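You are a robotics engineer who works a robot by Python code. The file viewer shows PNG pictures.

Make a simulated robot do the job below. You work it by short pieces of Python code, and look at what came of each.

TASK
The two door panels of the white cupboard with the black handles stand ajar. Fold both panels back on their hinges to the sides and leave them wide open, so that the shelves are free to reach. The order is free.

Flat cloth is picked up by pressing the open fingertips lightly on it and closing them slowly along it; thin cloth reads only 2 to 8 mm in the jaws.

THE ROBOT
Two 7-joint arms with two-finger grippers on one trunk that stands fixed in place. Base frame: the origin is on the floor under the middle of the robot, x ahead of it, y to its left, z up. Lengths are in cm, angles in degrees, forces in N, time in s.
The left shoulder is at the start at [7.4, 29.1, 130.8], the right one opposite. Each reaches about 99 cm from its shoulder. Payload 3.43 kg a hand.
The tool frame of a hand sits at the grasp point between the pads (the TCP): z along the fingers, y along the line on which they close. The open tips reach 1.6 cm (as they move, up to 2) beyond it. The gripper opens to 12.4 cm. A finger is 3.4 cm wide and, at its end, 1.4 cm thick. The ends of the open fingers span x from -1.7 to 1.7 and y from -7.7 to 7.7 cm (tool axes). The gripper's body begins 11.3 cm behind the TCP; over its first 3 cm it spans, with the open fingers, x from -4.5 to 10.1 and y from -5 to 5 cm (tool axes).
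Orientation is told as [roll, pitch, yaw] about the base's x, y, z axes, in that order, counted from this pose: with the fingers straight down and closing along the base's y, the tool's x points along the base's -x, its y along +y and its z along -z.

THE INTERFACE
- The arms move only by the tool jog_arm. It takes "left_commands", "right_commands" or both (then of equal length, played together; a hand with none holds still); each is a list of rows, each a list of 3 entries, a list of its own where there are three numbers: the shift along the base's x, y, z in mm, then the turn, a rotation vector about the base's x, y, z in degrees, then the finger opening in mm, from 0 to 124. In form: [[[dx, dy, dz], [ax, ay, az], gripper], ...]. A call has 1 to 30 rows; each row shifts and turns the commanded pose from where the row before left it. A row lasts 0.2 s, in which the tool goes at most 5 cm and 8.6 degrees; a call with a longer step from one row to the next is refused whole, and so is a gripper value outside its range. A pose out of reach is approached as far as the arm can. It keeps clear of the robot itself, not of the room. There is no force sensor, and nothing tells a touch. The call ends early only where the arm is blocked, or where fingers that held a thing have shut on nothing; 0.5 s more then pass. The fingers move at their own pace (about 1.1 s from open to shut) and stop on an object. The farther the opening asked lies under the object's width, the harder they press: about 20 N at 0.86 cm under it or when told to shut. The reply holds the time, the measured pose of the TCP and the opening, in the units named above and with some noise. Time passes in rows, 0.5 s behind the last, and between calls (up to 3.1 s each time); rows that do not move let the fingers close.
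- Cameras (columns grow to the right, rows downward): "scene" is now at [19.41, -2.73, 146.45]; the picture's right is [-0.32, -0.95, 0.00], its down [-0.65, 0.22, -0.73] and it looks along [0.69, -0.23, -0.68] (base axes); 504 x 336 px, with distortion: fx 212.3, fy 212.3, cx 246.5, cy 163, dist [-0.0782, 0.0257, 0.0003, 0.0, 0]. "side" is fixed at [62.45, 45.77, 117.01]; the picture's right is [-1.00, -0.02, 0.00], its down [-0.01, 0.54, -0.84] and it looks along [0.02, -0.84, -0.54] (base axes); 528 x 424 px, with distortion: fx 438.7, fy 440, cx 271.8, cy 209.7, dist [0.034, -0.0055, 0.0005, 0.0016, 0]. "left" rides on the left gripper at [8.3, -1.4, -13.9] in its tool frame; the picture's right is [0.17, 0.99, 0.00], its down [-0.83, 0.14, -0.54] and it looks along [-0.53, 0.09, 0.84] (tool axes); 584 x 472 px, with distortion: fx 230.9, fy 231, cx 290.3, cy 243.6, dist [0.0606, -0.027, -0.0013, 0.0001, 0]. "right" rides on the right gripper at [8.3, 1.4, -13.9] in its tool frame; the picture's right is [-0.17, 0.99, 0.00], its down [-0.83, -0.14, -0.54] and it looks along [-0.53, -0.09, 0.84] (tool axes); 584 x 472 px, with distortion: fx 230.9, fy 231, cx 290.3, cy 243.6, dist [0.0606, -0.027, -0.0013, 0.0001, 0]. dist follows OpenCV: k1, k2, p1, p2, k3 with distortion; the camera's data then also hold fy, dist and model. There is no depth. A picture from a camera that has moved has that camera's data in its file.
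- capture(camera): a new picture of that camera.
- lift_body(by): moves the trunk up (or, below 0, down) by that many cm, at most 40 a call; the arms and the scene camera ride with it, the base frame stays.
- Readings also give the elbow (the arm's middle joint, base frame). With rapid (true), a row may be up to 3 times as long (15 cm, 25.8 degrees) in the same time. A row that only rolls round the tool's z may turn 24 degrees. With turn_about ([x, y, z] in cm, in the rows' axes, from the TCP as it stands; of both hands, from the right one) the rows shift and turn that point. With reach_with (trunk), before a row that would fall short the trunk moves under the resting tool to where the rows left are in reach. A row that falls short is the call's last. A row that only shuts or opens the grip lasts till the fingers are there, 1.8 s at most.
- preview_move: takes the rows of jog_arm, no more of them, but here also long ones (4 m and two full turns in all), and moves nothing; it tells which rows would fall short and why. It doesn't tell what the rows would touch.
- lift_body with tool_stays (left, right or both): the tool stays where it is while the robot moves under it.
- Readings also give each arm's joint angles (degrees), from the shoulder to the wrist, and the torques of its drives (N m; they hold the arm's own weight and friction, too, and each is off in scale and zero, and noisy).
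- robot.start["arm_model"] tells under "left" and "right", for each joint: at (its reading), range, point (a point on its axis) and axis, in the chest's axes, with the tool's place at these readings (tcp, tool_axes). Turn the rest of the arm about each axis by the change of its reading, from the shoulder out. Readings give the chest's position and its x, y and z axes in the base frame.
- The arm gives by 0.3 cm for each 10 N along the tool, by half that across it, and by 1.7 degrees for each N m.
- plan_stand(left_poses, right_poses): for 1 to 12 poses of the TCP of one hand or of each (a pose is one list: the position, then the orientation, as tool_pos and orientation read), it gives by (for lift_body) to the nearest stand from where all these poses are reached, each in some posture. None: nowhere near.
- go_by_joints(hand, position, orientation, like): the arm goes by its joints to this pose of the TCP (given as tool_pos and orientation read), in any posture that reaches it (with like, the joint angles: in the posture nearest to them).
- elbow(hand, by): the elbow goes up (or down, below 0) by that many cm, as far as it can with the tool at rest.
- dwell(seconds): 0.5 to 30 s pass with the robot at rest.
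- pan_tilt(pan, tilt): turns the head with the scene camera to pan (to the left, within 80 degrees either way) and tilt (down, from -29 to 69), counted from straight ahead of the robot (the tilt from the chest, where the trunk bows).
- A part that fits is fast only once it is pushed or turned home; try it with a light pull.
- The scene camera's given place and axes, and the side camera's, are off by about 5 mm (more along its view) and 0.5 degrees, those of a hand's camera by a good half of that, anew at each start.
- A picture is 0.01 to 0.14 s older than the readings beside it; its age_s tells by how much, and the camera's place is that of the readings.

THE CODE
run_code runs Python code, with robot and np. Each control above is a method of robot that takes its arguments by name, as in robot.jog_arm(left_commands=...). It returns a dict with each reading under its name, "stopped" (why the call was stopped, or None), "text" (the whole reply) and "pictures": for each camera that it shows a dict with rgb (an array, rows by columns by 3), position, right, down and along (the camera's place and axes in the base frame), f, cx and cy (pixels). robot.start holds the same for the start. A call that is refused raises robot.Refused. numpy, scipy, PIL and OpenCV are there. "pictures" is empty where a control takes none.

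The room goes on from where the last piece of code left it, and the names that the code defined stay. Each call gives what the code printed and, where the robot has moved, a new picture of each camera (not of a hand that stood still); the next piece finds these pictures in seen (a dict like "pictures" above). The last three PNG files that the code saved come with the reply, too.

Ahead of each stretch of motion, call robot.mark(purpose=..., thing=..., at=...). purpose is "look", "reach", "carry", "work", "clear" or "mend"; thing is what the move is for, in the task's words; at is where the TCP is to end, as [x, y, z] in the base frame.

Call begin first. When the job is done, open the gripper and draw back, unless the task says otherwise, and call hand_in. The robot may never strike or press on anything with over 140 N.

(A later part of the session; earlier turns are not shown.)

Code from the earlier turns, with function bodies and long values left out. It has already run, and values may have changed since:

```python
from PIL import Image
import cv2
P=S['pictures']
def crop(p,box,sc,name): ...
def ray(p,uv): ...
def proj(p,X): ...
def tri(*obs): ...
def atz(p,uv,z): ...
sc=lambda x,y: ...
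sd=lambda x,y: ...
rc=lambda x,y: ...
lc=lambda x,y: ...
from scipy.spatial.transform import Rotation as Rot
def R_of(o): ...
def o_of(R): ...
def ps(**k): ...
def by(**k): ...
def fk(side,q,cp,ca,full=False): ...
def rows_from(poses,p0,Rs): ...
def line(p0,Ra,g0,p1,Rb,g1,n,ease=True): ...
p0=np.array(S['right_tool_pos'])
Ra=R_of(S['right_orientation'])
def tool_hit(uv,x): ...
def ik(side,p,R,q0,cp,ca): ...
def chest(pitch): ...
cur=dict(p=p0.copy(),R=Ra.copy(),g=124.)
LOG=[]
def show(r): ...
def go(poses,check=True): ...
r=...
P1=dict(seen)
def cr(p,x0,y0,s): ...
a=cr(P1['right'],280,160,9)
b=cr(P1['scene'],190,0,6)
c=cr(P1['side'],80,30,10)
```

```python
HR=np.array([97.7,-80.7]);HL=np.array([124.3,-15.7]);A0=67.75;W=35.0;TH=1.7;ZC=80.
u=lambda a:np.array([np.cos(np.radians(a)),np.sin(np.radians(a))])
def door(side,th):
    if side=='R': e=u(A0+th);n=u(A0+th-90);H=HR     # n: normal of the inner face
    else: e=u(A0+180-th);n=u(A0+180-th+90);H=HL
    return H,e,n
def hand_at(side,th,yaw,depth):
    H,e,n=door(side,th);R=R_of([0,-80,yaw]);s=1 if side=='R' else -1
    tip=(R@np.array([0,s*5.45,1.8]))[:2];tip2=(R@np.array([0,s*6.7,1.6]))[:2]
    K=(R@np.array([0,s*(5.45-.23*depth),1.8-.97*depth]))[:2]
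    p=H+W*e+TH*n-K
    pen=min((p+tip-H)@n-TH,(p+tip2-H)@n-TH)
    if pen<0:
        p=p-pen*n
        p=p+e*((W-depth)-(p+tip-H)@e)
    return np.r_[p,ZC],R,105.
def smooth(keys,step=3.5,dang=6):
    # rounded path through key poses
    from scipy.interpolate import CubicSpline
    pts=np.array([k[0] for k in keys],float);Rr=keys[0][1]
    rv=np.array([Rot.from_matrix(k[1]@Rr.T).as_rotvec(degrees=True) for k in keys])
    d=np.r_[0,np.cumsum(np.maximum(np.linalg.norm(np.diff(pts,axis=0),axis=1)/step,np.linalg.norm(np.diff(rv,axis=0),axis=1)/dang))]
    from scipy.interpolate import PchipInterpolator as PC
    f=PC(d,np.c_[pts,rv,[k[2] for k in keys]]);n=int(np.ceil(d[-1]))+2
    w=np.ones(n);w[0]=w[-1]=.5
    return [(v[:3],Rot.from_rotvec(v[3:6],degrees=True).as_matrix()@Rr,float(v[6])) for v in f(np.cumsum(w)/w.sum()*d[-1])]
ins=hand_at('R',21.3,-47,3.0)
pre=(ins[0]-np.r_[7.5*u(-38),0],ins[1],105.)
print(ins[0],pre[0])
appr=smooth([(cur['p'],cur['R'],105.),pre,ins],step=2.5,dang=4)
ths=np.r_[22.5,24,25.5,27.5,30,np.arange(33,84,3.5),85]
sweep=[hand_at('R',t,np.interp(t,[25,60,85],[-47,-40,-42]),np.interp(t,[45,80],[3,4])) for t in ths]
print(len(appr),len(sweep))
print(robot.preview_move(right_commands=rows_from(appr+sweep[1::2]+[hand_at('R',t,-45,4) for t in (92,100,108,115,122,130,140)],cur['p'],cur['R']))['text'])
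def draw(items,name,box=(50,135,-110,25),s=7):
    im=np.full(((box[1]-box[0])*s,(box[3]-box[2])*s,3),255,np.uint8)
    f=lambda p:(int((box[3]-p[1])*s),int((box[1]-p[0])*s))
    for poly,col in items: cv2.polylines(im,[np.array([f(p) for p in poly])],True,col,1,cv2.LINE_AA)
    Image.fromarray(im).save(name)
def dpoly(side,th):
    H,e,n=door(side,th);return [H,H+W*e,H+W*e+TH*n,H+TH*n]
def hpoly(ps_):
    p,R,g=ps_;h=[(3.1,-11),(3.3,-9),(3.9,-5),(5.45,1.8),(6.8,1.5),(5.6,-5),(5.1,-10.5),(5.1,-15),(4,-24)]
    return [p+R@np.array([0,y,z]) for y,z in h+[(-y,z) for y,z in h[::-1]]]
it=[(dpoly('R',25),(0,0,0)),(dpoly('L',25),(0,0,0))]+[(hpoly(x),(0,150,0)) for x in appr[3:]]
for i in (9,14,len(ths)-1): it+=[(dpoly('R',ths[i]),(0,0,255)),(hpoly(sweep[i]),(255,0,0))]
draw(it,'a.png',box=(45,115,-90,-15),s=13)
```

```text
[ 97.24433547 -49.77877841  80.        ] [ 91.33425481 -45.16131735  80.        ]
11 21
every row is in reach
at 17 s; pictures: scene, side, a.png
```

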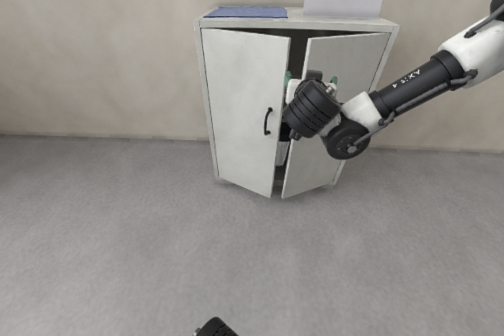

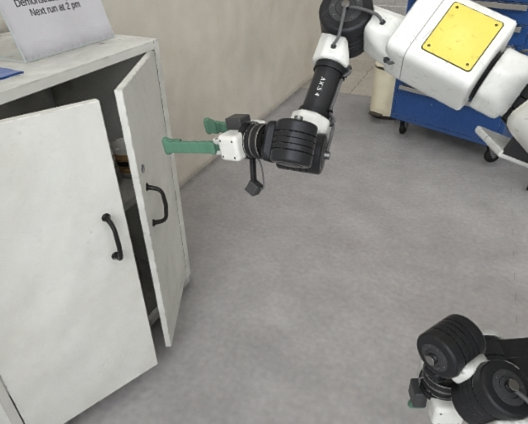

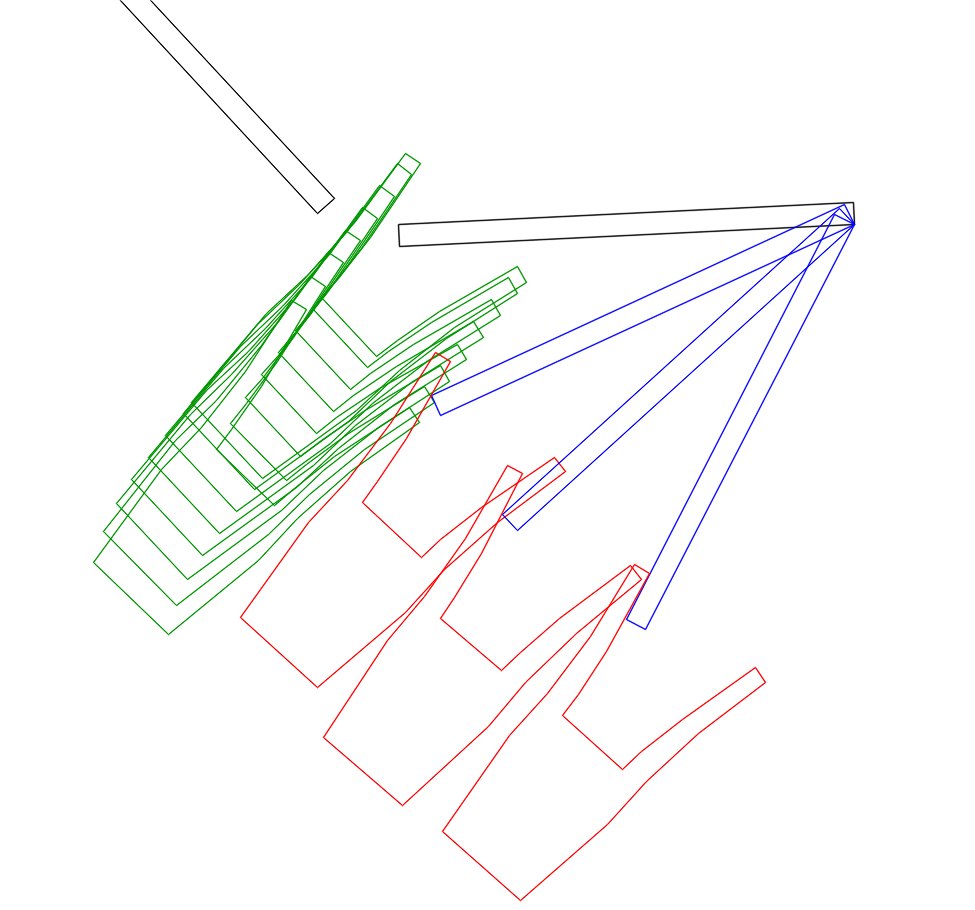

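```python
def wrench(r,side='right'):
    pos,Rt,pts,axs=fk(side,r[side+'_joint angles'],r['chest position'],r['chest axes'],True)
    t=np.array(r[side+'_joint torques'])
    Ms=np.linalg.solve(np.array(axs[:3]),t[:3]);Mw=np.linalg.solve(np.array(axs[4:]),t[4:])
    print('shoulder moment',Ms.round(2),'wrist moment',Mw.round(2),'err',(np.array(r[side+'_tool_pos'])-cur['p']).round(2),Rot.from_matrix(R_of(r[side+'_orientation'])@cur['R'].T).as_rotvec(degrees=True).round(2))
robot.mark(purpose='reach',thing='right door panel of the white cupboard',at=ins[0].tolist())
r=go(appr);wrench(r)
```

```text
aim [ 97.24 -49.78  80.  ] [ -0. -80. -47.]
time_s: 20.0
left_tool_pos: [35.22, 0.02, 38.34]
left_orientation: [-0.1, 2.5, -0.1]
left_finger_gap: 12.39
left_joint angles: [43.2, 1.4, -54.6, 117.1, -0.5, -115.1, 55.0]
left_joint torques: [3.23, -10.11, -0.3, 9.32, 0.02, 0.0, -0.03]
left_elbow: [16.47, 27.31, 51.48]
right_tool_pos: [97.29, -49.77, 79.7]
right_orientation: [-2.0, -80.1, -45.3]
right_finger_gap: 10.62
right_joint angles: [115.7, 28.4, -67.1, 64.1, 46.7, -74.4, 37.4]
right_joint torques: [29.97, 2.93, 8.93, 1.37, 0.94, 0.83, 0.04]
right_elbow: [50.55, -44.7, 78.34]
right joints allow a turn about the tool's z of: [220.0, -360.0]
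trunk travel left (down, up): [-6.3, 52.7]
chest position: [15.54, -0.02, 91.42]
chest axes: [[0.6827, 0.0, -0.7307], [0.0, 1.0, 0.0], [0.7307, 0.0, 0.6827]]
head pan, tilt: [-18.6, 42.9]
shoulder moment [ -6.7  -29.97  -0.54] wrist moment [-2.21 -1.59 -2.12] err [ 0.05  0.01 -0.3 ] [-0.31  0.18 -0.27]
at 20 s; pictures: scene, right, side
```

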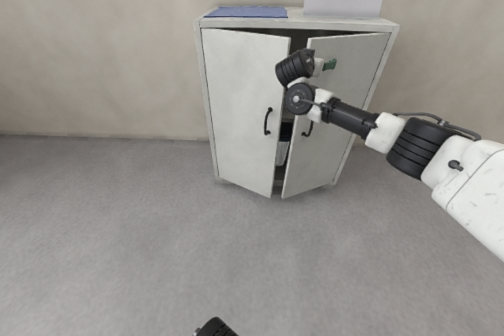

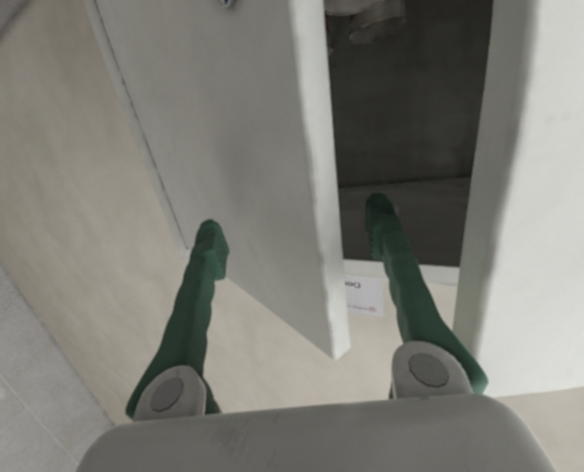

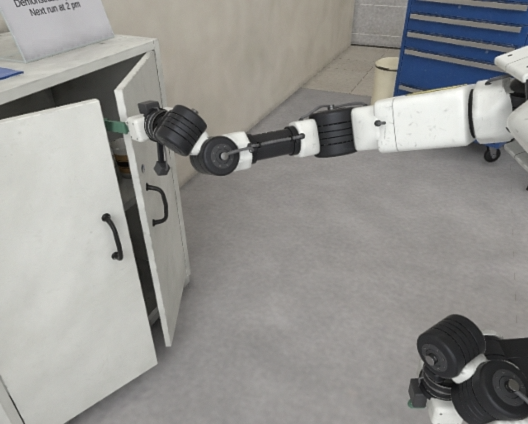

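```python
robot.mark(purpose='work',thing='right door panel of the white cupboard',at=sweep[-1][0].tolist())
r=go(sweep)
if r: wrench(r)
```

```text
aim [ 65.95 -67.86  80.  ] [ -0. -80. -42.]
time_s: 26.3
left_tool_pos: [35.21, 0.01, 38.33]
left_orientation: [-0.1, 2.5, -0.1]
left_finger_gap: 12.39
left_joint angles: [43.2, 1.4, -54.7, 117.1, -0.4, -115.1, 55.0]
left_joint torques: [4.02, -9.63, -0.68, 9.65, -0.06, -0.05, 0.03]
left_elbow: [16.47, 27.31, 51.48]
right_tool_pos: [65.92, -67.76, 79.83]
right_orientation: [-0.1, -80.0, -41.8]
right_finger_gap: 10.62
right_joint angles: [48.3, 44.1, 13.8, 126.8, 29.5, -71.5, 17.5]
right_joint torques: [11.66, 16.06, 7.5, 3.88, 0.53, 0.82, 0.03]
right_elbow: [20.9, -56.68, 63.05]
right joints allow a turn about the tool's z of: [190.0, -280.0]
trunk travel left (down, up): [-6.3, 52.7]
chest position: [15.55, 0.06, 91.36]
chest axes: [[0.6827, -0.0002, -0.7307], [0.0002, 1.0, -0.0002], [0.7307, 0.0, 0.6827]]
head pan, tilt: [-18.6, 42.9]
shoulder moment [-16.08 -11.66   0.48] wrist moment [-0.98 -0.81 -1.25] err [-0.03  0.1  -0.17] [-0.01  0.01  0.1 ]
at 26 s; pictures: scene, right, side
```

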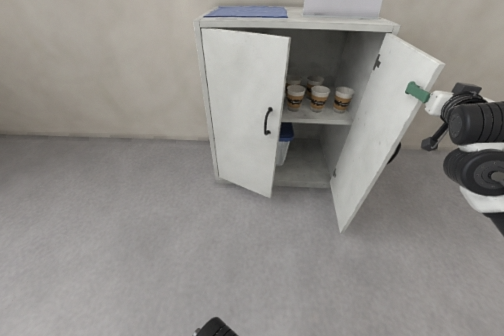

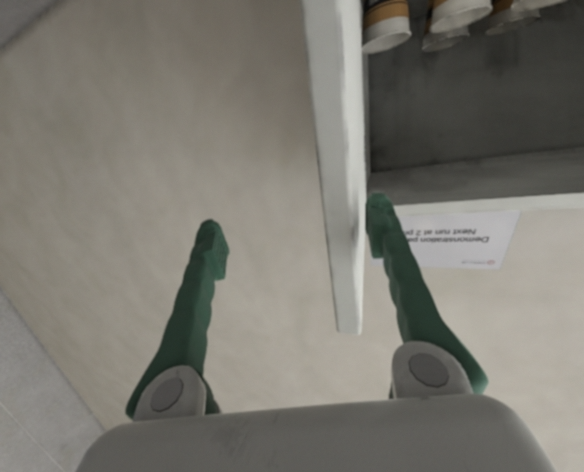

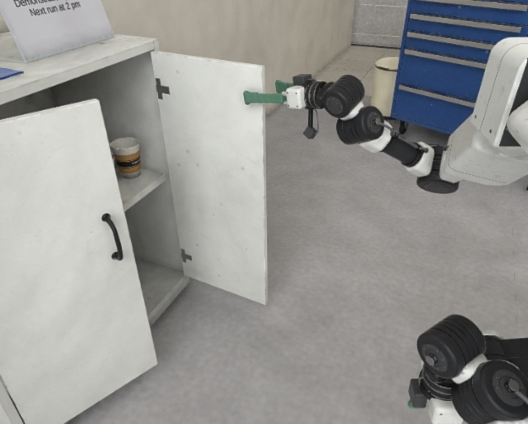

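```python
P2=dict(seen)
X=tri((P2['right'],(362,333)),(P2['side'],(263.5,65.5)),(P2['scene'],(441,63)));print(X)
X2=tri((P2['right'],(338,331)),(P2['scene'],(445,63)));print(X2,atz(P2['right'],(338,331),87.7))
print(dpoly('R',85))
crop(P2['side'],(130,30,300,140),6,'a.png')
```

```text
(array([ 66.9, -63.9,  87.9]), [0.79, 0.4, 0.4])
(array([ 66.8, -65.5,  87.9]), [0.22, 0.22]) [ 66.8 -65.3  87.7]
[array([ 97.7, -80.7]), array([ 66.58440005, -64.67441297]), array([ 67.3627857 , -63.16308383]), array([ 98.47838566, -79.18867086])]
at 26 s; pictures: a.png
```

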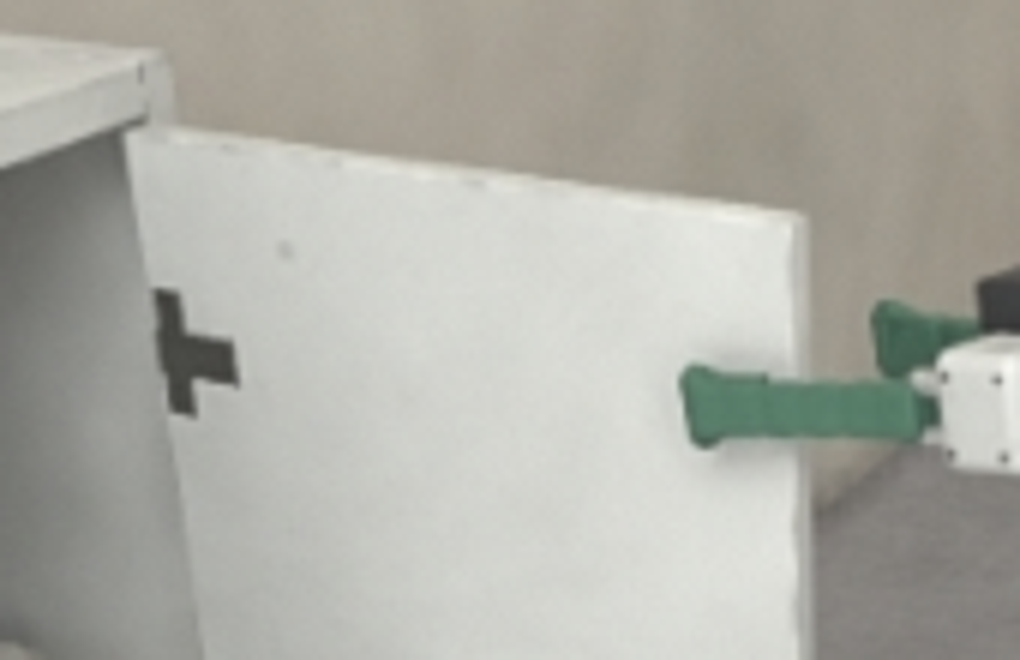

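```python
def sense(r):
    pos,Rt,pts,axs=fk('right',r['right_joint angles'],r['chest position'],r['chest axes'],True)
    t=np.array(r['right_joint torques'])
    return np.linalg.solve(np.array(axs[:3]),t[:3])[2],t,np.array(r['right_tool_pos'])-cur['p']
def step(poses):
    r=robot.jog_arm(right_commands=rows_from(poses,cur['p'],cur['R']))
    cur.update(p=np.array(poses[-1][0],float),R=poses[-1][1],g=poses[-1][2]);LOG.append((dict(cur),r));return r
robot.mark(purpose='work',thing='right door panel of the white cupboard',at=hand_at('R',110,-42,4)[0].tolist())
thR=85
for t1 in np.arange(90,120.1,2.5):
    n=2 if t1-thR>3 else 1
    r=step([hand_at('R',t,-42,4) for t in np.linspace(thR,t1,n+1)[1:]]);thR=t1
    mz,tq,err=sense(r)
    print(t1,r['time_s'],round(mz,2),tq,err.round(2),r['right_finger_gap'],r['stopped'])
    if r['stopped'] or mz<-4 or r['right_finger_gap']>10.75 or err[1]>.35: break
```

```text
90.0 27.5 0.45 [11.5  15.    4.91  4.61  0.71  0.84  0.1 ] [-0.07  0.04 -0.12] 10.62 None
92.5 28.1 0.09 [11.95 14.34  4.45  4.61  0.82  0.91  0.02] [-0.    0.01 -0.06] 10.62 None
95.0 28.8 0.16 [12.27 15.    3.68  4.91  0.79  0.79 -0.02] [ 0.13 -0.   -0.18] 10.62 None
97.5 29.4 0.15 [12.41 14.03  3.32  4.88  0.8   0.87  0.08] [-0.01  0.18 -0.24] 10.62 None
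100.0 30.3 -0.46 [1.210e+01 1.499e+01 3.270e+00 5.060e+00 1.010e+00 8.900e-01 1.000e-02] [ 0.07  0.09 -0.1 ] 10.62 None
102.5 30.9 0.65 [1.275e+01 1.582e+01 2.240e+00 5.020e+00 1.060e+00 7.500e-01 1.000e-02] [ 0.08 -0.03 -0.13] 10.62 None
105.0 31.5 -3.24 [12.69 16.06  5.67  3.52  2.11  0.2   0.14] [ 0.05  0.3  -0.14] 10.74 None
107.5 32.6 -11.86 [11.65 21.1  11.89 -1.48  5.4  -2.41  0.33] [ 0.31  1.34 -0.05] 10.98 None
at 33 s; pictures: scene, right, side
```

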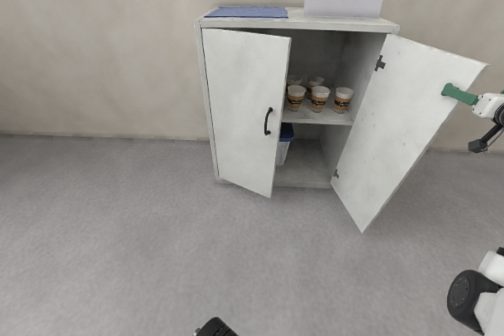

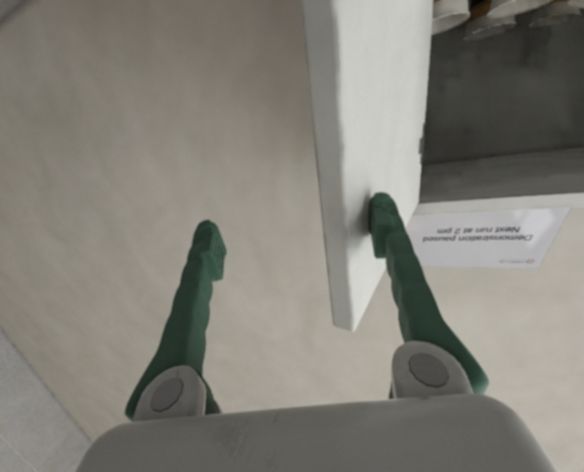

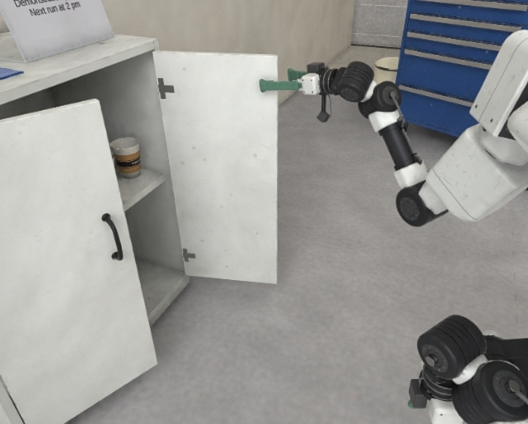

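```python
P3=dict(seen)
X=tri((P3['right'],(353,331)),(P3['side'],(277,55.5)),(P3['scene'],(487,64)));print(X,dpoly('R',105))
Rk=lambda y:R_of([0,-80,y])
insL=hand_at('L',21.5,12,3.3)
preL=(insL[0]-np.r_[8*u(5),0],insL[1],105.)
print(cur['p'],insL[0])
off=[hand_at('R',105,-42,4),hand_at('R',102,-42,4)]
cross=off+smooth([off[-1],([61.8,-72,80],Rk(-42),105.),([63,-64,80],Rk(-38),105.),([69,-53,80],Rk(-23),105.),([80,-41.5,80],Rk(-3),105.),preL,insL],step=3.6,dang=6)
thsL=np.r_[23,24.5,26.5,29,np.arange(33,94,4),96,98.5,100.5,101.5]
sweepL=[hand_at('L',t,np.interp(t,[25,100],[12,16]),np.interp(t,[35,60],[3.3,4])) for t in thsL]
print(len(cross),len(sweepL),sweepL[-1][0])
print(robot.preview_move(right_commands=rows_from(cross+sweepL[3::4],cur['p'],cur['R']))['text'])
it=[(dpoly('R',105),(0,0,0)),(dpoly('L',25),(0,0,0)),([HR,HL],(0,0,0))]+[(hpoly(x),(0,150,0)) for x in cross]
for i in (8,13,18,len(thsL)-1): it+=[(dpoly('L',thsL[i]),(0,0,255)),(hpoly(sweepL[i]),(255,0,0))]
draw(it,'a.png',box=(40,130,-95,20),s=9)
print(np.array([s[0] for s in sweepL]).round(1))
```

```text
(array([ 63.3, -74.6,  87.9]), [0.51, 0.03, 0.48]) [array([ 97.7, -80.7]), array([ 62.97982676, -76.28303608]), array([ 63.19436501, -74.59662767]), array([ 97.91453825, -79.01359159])]
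[ 61.98314296 -79.3027865   80.        ] [101.69931361 -37.28296146  80.        ]
22 24 [94.37376469  4.85944548 80.        ]
every row is in reach
[[101.  -36.7  80. ]
 [100.3 -36.   80. ]
 [ 99.5 -35.2  80. ]
 [ 98.4 -34.1  80. ]
 [ 96.8 -32.2  80. ]
 [ 95.5 -30.2  80. ]
 [ 94.3 -28.1  80. ]
 [ 93.2 -25.9  80. ]
 [ 92.4 -23.7  80. ]
 [ 91.6 -21.4  80. ]
 [ 91.1 -19.   80. ]
 [ 90.6 -16.6  80. ]
 [ 90.3 -14.2  80. ]
 [ 90.2 -11.9  80. ]
 [ 90.2  -9.7  80. ]
 [ 90.3  -7.6  80. ]
 [ 90.6  -5.4  80. ]
 [ 91.1  -3.3  80. ]
 [ 91.6  -1.3  80. ]
 [ 92.4   0.8  80. ]
 [ 93.    2.2  80. ]
 [ 93.6   3.4  80. ]
 [ 94.1   4.4  80. ]
 [ 94.4   4.9  80. ]]
at 33 s; pictures: scene, side, a.png
```

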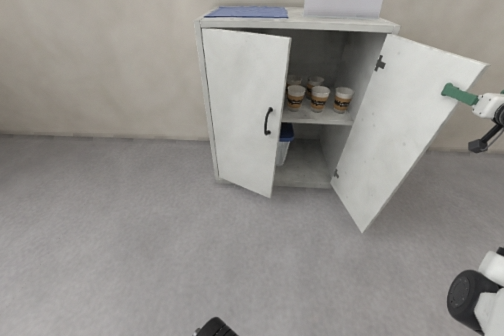

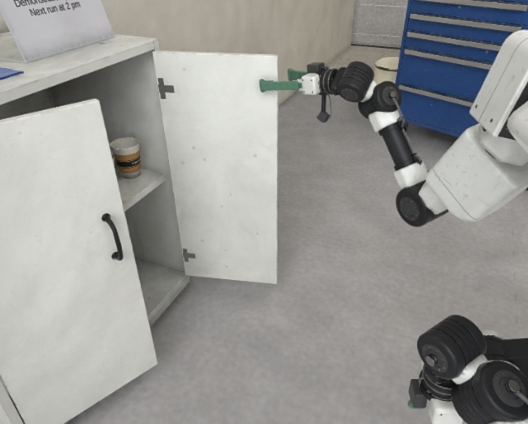

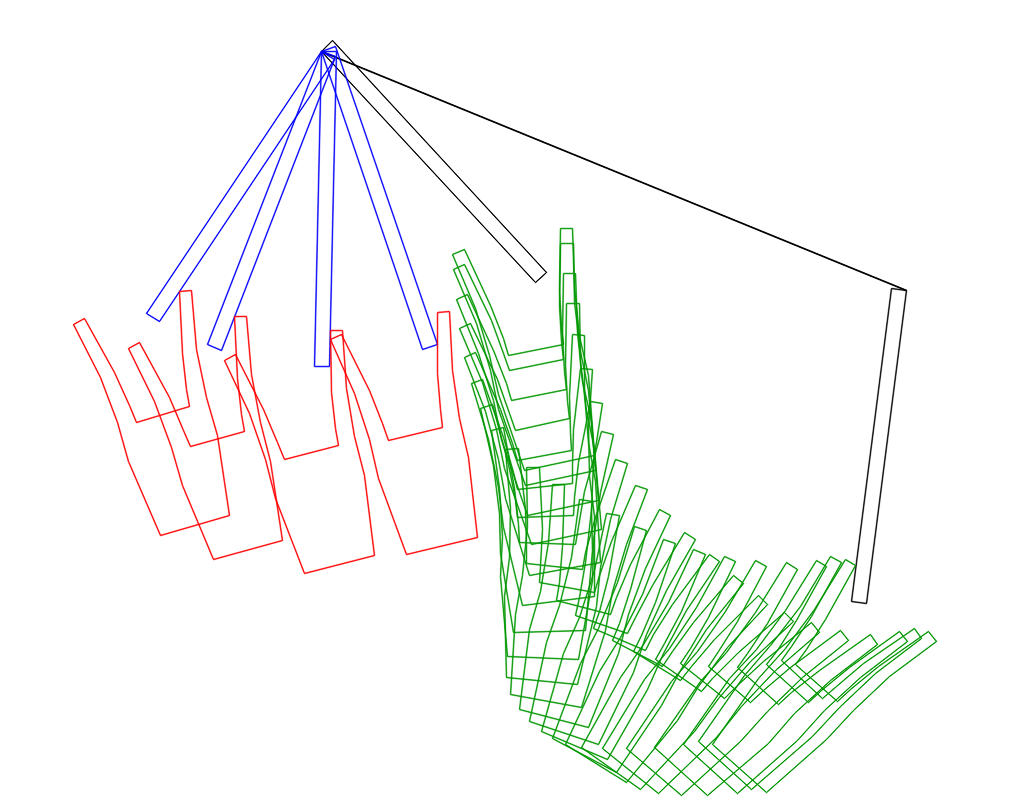

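```python
robot.mark(purpose='reach',thing='left door panel of the white cupboard',at=insL[0].tolist())
r=go(cross,check=False);print(sense(r))
```

```text
aim [101.7  -37.28  80.  ] [  0. -80.  12.]
time_s: 38.5
left_tool_pos: [35.15, 0.09, 38.28]
left_orientation: [-0.1, 2.5, -0.1]
left_finger_gap: 12.39
left_joint angles: [43.3, 1.4, -54.7, 117.1, -0.4, -115.2, 55.1]
left_joint torques: [3.24, -10.14, -0.2, 9.74, 0.05, 0.02, -0.07]
left_elbow: [16.22, 27.58, 51.18]
right_tool_pos: [101.72, -37.16, 79.83]
right_orientation: [-1.7, -80.1, 14.0]
right_finger_gap: 10.49
right_joint angles: [97.7, 22.1, -4.4, 71.5, -33.6, -30.8, 33.0]
right_joint torques: [28.84, 5.63, 5.17, 6.85, 1.31, 0.75, -0.08]
right_elbow: [46.79, -43.29, 69.68]
right joints allow a turn about the tool's z of: [160.0, -290.0]
trunk travel left (down, up): [-6.3, 52.7]
chest position: [15.57, 0.02, 91.3]
chest axes: [[0.6825, 0.0001, -0.7309], [-0.0001, 1.0, 0.0], [0.7309, 0.0, 0.6825]]
head pan, tilt: [-18.6, 42.9]
(np.float64(-0.48084360841216345), array([28.84,  5.63,  5.17,  6.85,  1.31,  0.75, -0.08]), array([ 0.02068639,  0.12296146, -0.17      ]))
at 39 s; pictures: scene, right, side
```

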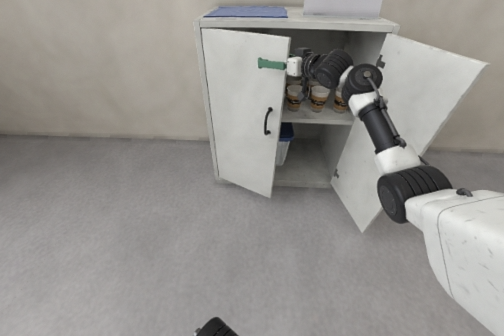

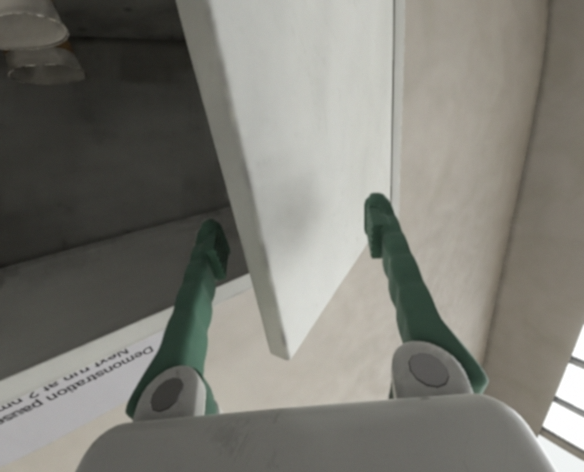

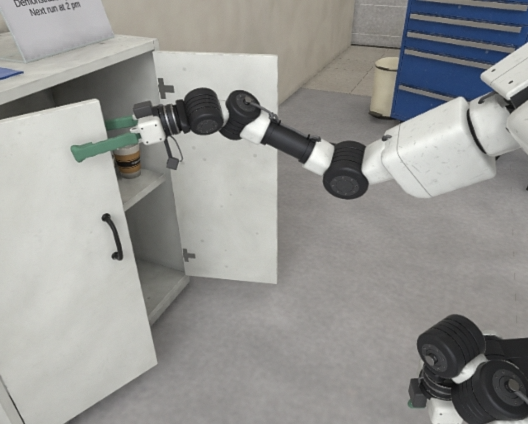

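```python
robot.mark(purpose='work',thing='left door panel of the white cupboard',at=sweepL[-1][0].tolist())
r=go(sweepL)
if r: print(sense(r))
```

```text
aim [94.37  4.86 80.  ] [  0. -80.  16.]
time_s: 43.9
left_tool_pos: [35.15, 0.08, 38.28]
left_orientation: [-0.1, 2.5, -0.1]
left_finger_gap: 12.39
left_joint angles: [43.3, 1.4, -54.7, 117.0, -0.4, -115.1, 55.0]
left_joint torques: [3.27, -9.95, -0.41, 9.48, -0.02, 0.01, -0.08]
left_elbow: [16.34, 27.45, 51.31]
right_tool_pos: [94.4, 4.89, 79.8]
right_orientation: [-1.1, -80.1, 17.0]
right_finger_gap: 10.49
right_joint angles: [99.8, -3.6, -44.0, 78.8, 13.6, -50.4, 23.8]
right_joint torques: [27.47, -4.01, 6.04, 6.07, 0.83, 0.74, -0.01]
right_elbow: [48.77, -24.35, 68.79]
right joints allow a turn about the tool's z of: [60.0, -230.0]
trunk travel left (down, up): [-6.3, 52.7]
chest position: [15.57, 0.03, 91.35]
chest axes: [[0.6826, -0.0001, -0.7308], [0.0001, 1.0, -0.0001], [0.7308, 0.0, 0.6826]]
head pan, tilt: [-18.6, 42.9]
(np.float64(-1.500110688813421), array([ 2.747e+01, -4.010e+00,  6.040e+00,  6.070e+00,  8.300e-01,
        7.400e-01, -1.000e-02]), array([ 0.02623531,  0.03055452, -0.2       ]))
at 44 s; pictures: scene, right, side
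```

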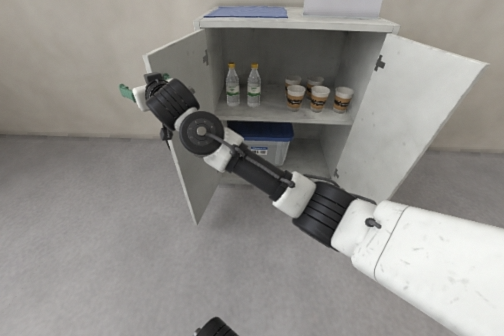

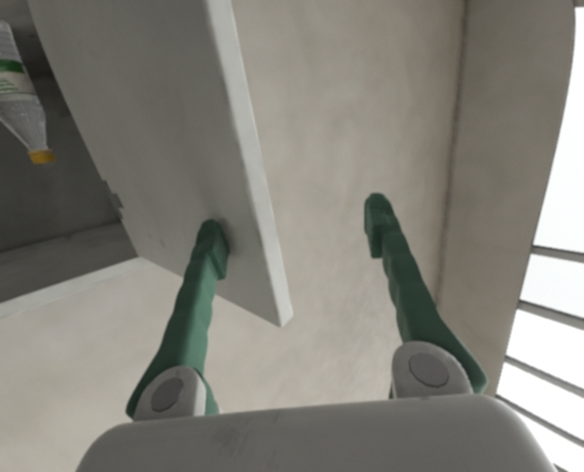

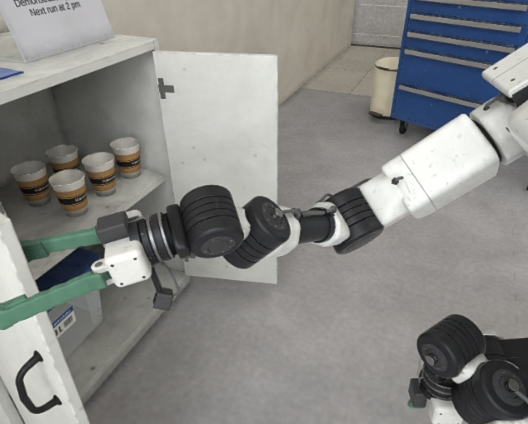

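```python
P4=dict(seen)
Xi=tri((P4['right'],(281,327)),(P4['scene'],(146,56)));Xo=tri((P4['right'],(294,314)),(P4['scene'],(142.5,54.5)))
print(Xi,Xo,atz(P4['right'],(294,314),87.7),dpoly('L',101.5))
d=Xo[0][:2]-HL;print(A0+180-np.degrees(np.arctan2(d[1],d[0])),np.linalg.norm(d))
```

```text
(array([95. ,  3.2, 87.7]), [0.24, 0.24]) (array([96.3,  4.4, 87.8]), [0.05, 0.05]) [96.2  4.4 87.7] [array([124.3, -15.7]), array([95.19856357,  3.74495816]), array([94.25409417,  2.33145981]), array([123.3555306 , -17.11349834])]
103.42294582281417 34.467520943636195
at 44 s; pictures: none, as the robot has not moved
```

```python
ps_=[hand_at('L',t,16,4) for t in (102.8,104)]
robot.mark(purpose='work',thing='left door panel of the white cupboard',at=ps_[-1][0].tolist())
r=step(ps_);print(sense(r),r['right_finger_gap'],r['stopped'])
```

```text
(np.float64(-1.561127993524109), array([27.88, -4.47,  6.23,  5.8 ,  0.73,  0.98, -0.04]), array([-0.02878293,  0.06009013, -0.08      ])) 10.49 None
at 45 s; pictures: scene, right, side
```

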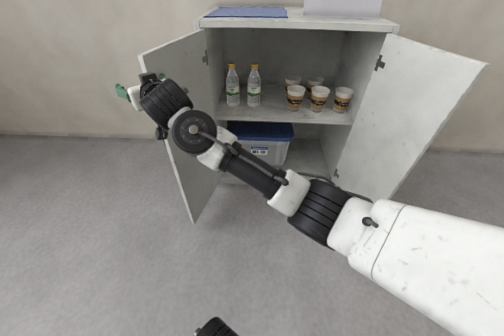

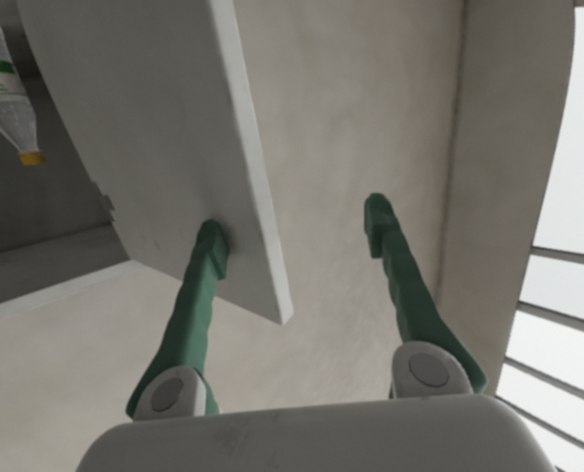

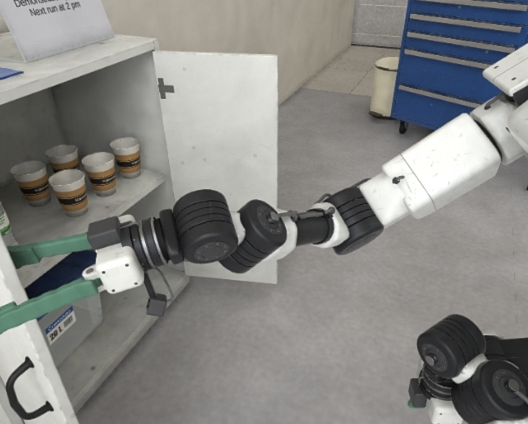

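```python
robot.mark(purpose='work',thing='left door panel of the white cupboard',at=hand_at('L',108,16,4)[0].tolist())
thL=104;mz0,tq0,_=sense(r)
for t1 in np.arange(106.5,117,2.5):
    r=step([hand_at('L',t1,16,4)]);thL=t1
    mz,tq,err=sense(r)
    print(t1,r['time_s'],round(mz,2),tq,err.round(2),r['right_finger_gap'],r['stopped'])
    if r['stopped'] or mz>1 or abs(tq[3]-tq0[3])>1.2 or r['right_finger_gap']>10.58 or err[:2]@u(50)<-.2: break
```

```text
106.5 45.8 4.94 [ 30.39 -10.65   3.09   5.67  -2.1    2.76  -0.28] [-0.42 -0.63 -0.17] 10.78 None
at 46 s; pictures: scene, right, side
```

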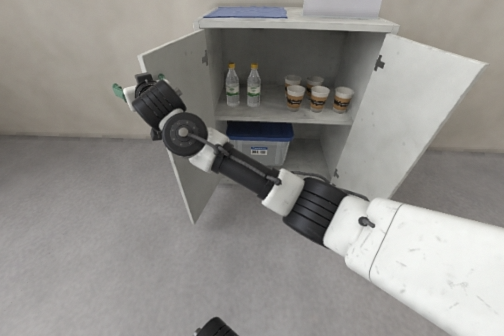

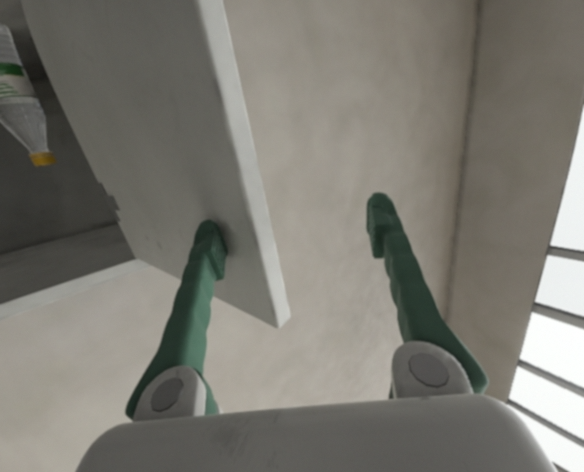

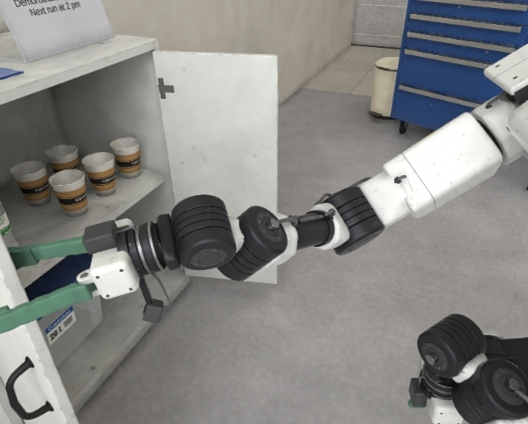

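```python
off=[hand_at('L',104.5,16,4),hand_at('L',102,16,4)]
k1=(off[-1][0]-np.r_[8*u(22),0],Rk(16),112.)
end=(np.array([70,-10,78.]),Rk(18),124.)
back=off+smooth([off[-1],k1,end],step=4)
robot.mark(purpose='clear',thing='left door panel of the white cupboard',at=end[0].tolist())
r=go(back)
```

```text
aim [ 70. -10.  78.] [ -0. -80.  18.]
time_s: 49.1
left_tool_pos: [35.09, -0.1, 38.28]
left_orientation: [-0.1, 2.5, -0.1]
left_finger_gap: 12.39
left_joint angles: [43.2, 1.4, -54.7, 117.0, -0.4, -115.1, 55.0]
left_joint torques: [3.99, -9.69, -0.64, 9.59, -0.03, -0.05, 0.0]
left_elbow: [16.34, 27.45, 51.31]
right_tool_pos: [70.01, -10.08, 77.95]
right_orientation: [-0.6, -80.0, 18.8]
right_finger_gap: 12.24
right_joint angles: [90.2, 27.3, -68.5, 136.5, 63.3, -70.7, -2.5]
right_joint torques: [19.58, 1.22, 8.14, 3.33, -0.04, 0.86, -0.02]
right_elbow: [42.44, -44.23, 64.68]
right joints allow a turn about the tool's z of: [190.0, -190.0]
trunk travel left (down, up): [-6.3, 52.7]
chest position: [15.56, 0.0, 91.49]
chest axes: [[0.6828, 0.0, -0.7306], [0.0001, 1.0, 0.0], [0.7306, -0.0001, 0.6828]]
head pan, tilt: [-18.6, 42.9]
at 49 s; pictures: scene, right, side
```

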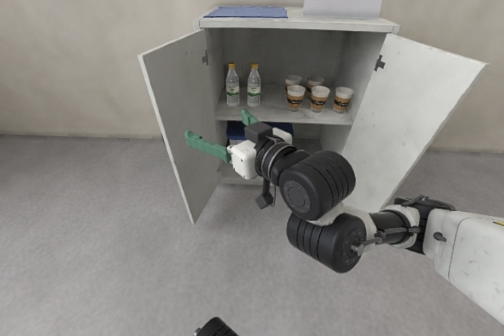

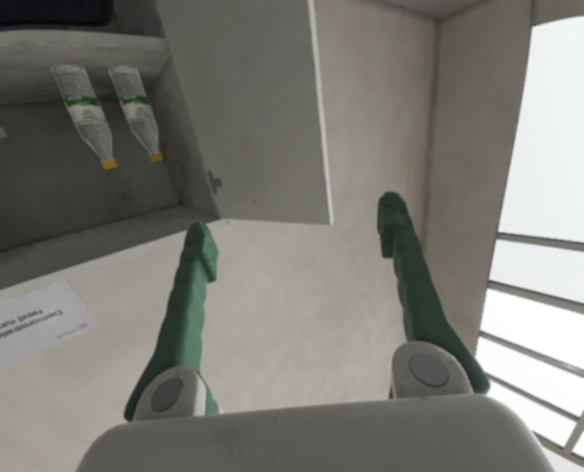

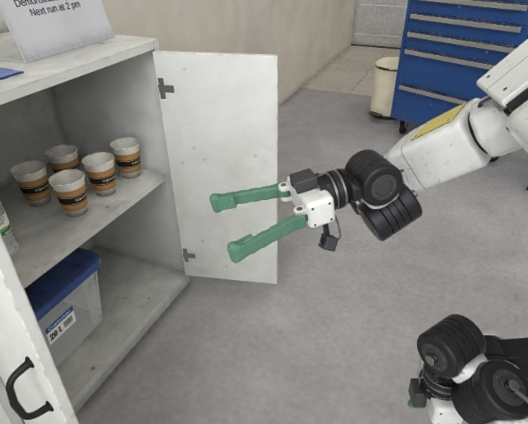

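```python
F={k:robot.capture(camera=k)['pictures'][k] for k in ('scene','side','right')}
Xo=tri((F['right'],(333,223)),(F['scene'],(138.5,55)));d=Xo[0][:2]-HL;print('left',Xo,A0+180-np.degrees(np.arctan2(d[1],d[0])))
Xi=tri((F['side'],(277,55.5)),(F['scene'],(487,64)));print('right',Xi,dpoly('R',105)[2])
Image.fromarray(np.vstack([P1['scene']['rgb'][:130,120:],seen['scene']['rgb'][:130,120:],F['scene']['rgb'][:130,120:]])).resize((384*3,390*3),Image.BICUBIC).save('a.png')
Image.fromarray(np.hstack([P['side']['rgb'][:,:300],F['side']['rgb'][:,:300]])).resize((1200,848),Image.BICUBIC).save('b.png')
```

```text
left (array([97.1,  5.5, 87.6]), [0.11, 0.11]) 105.68327028359892
right (array([ 63.3, -75.8,  87.8]), [0.13, 0.13]) [ 63.19436501 -74.59662767]
at 50 s; pictures: a.png, b.png
```

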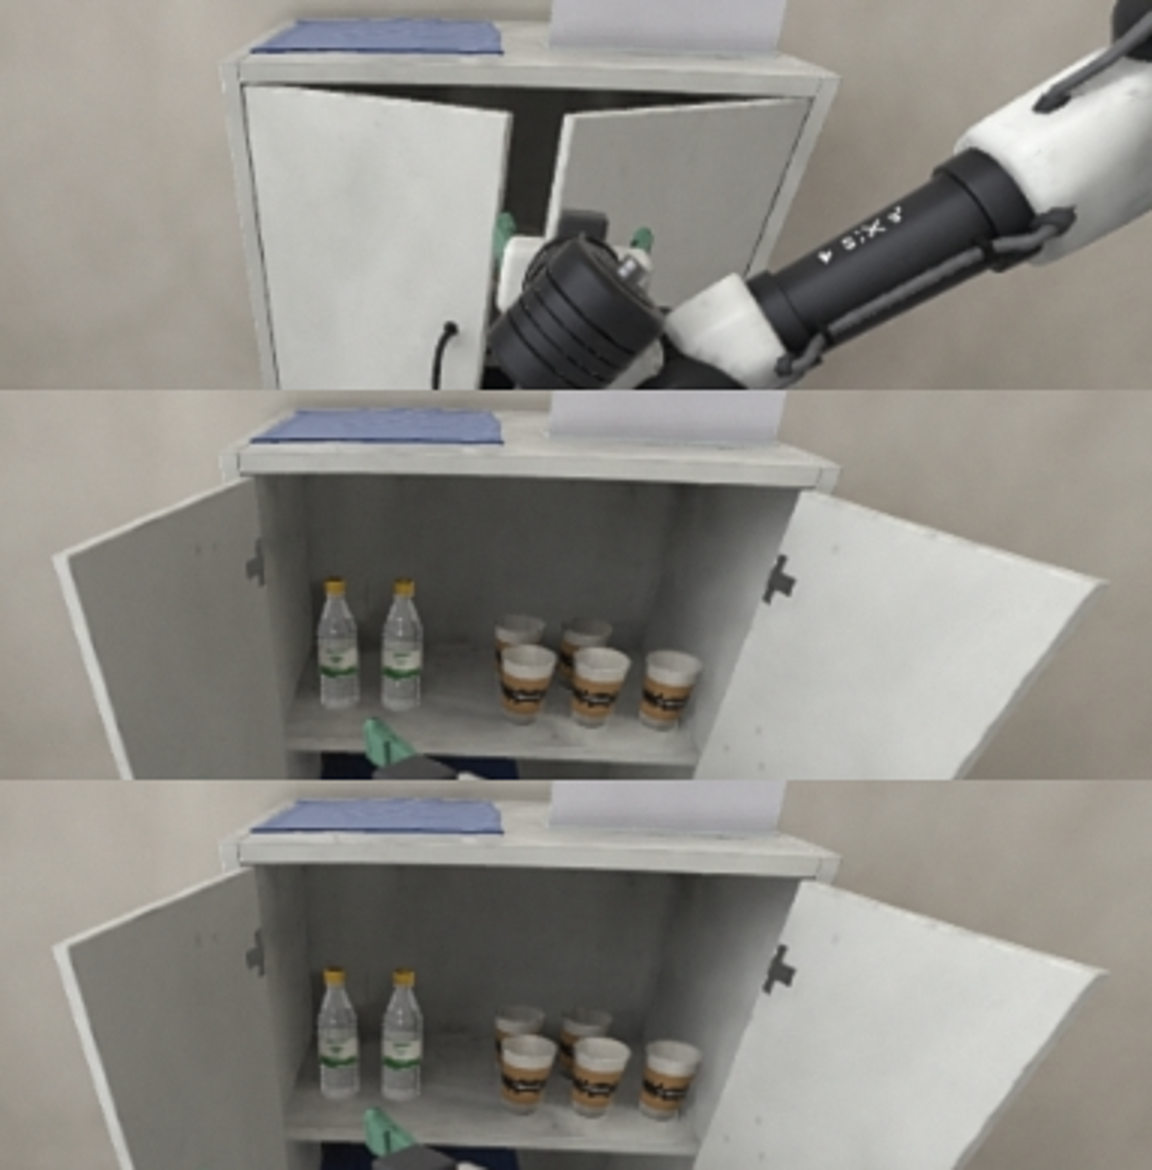

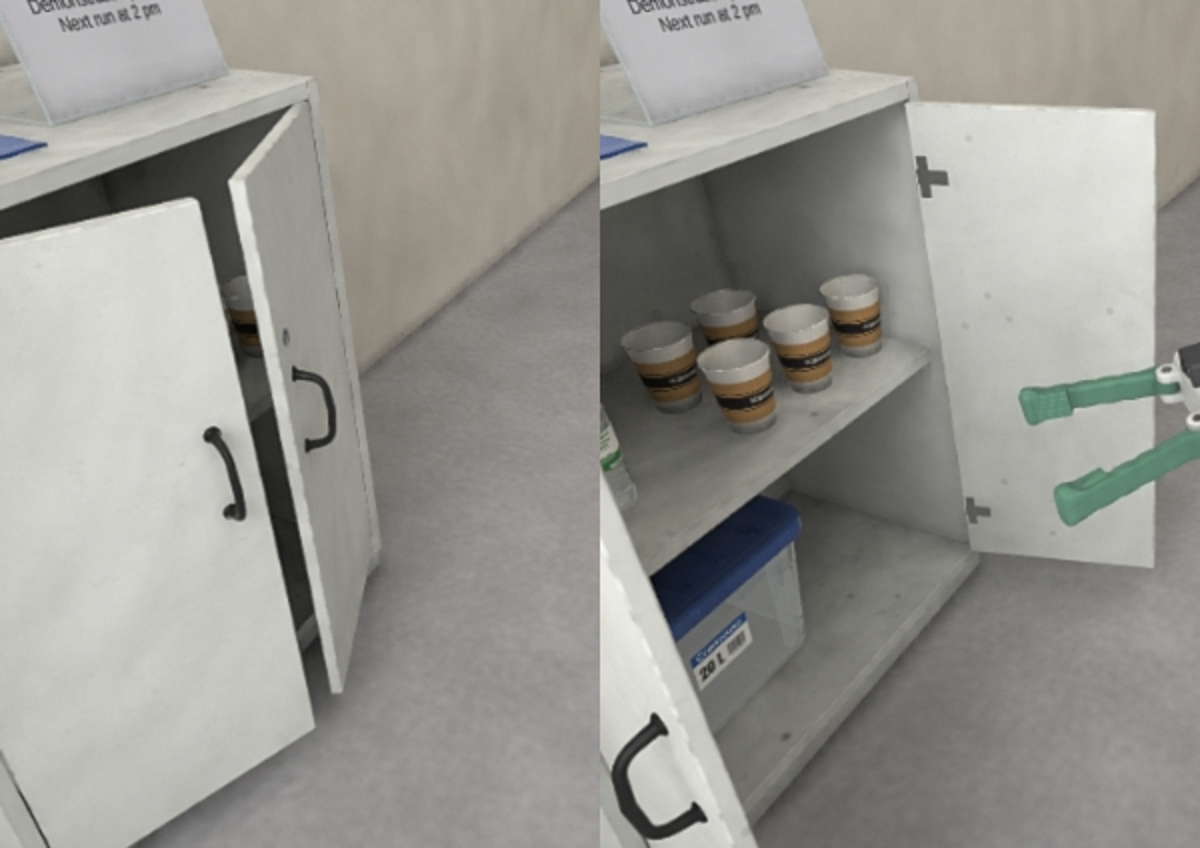

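Request:
hand_in()

```text
Handed in.
```

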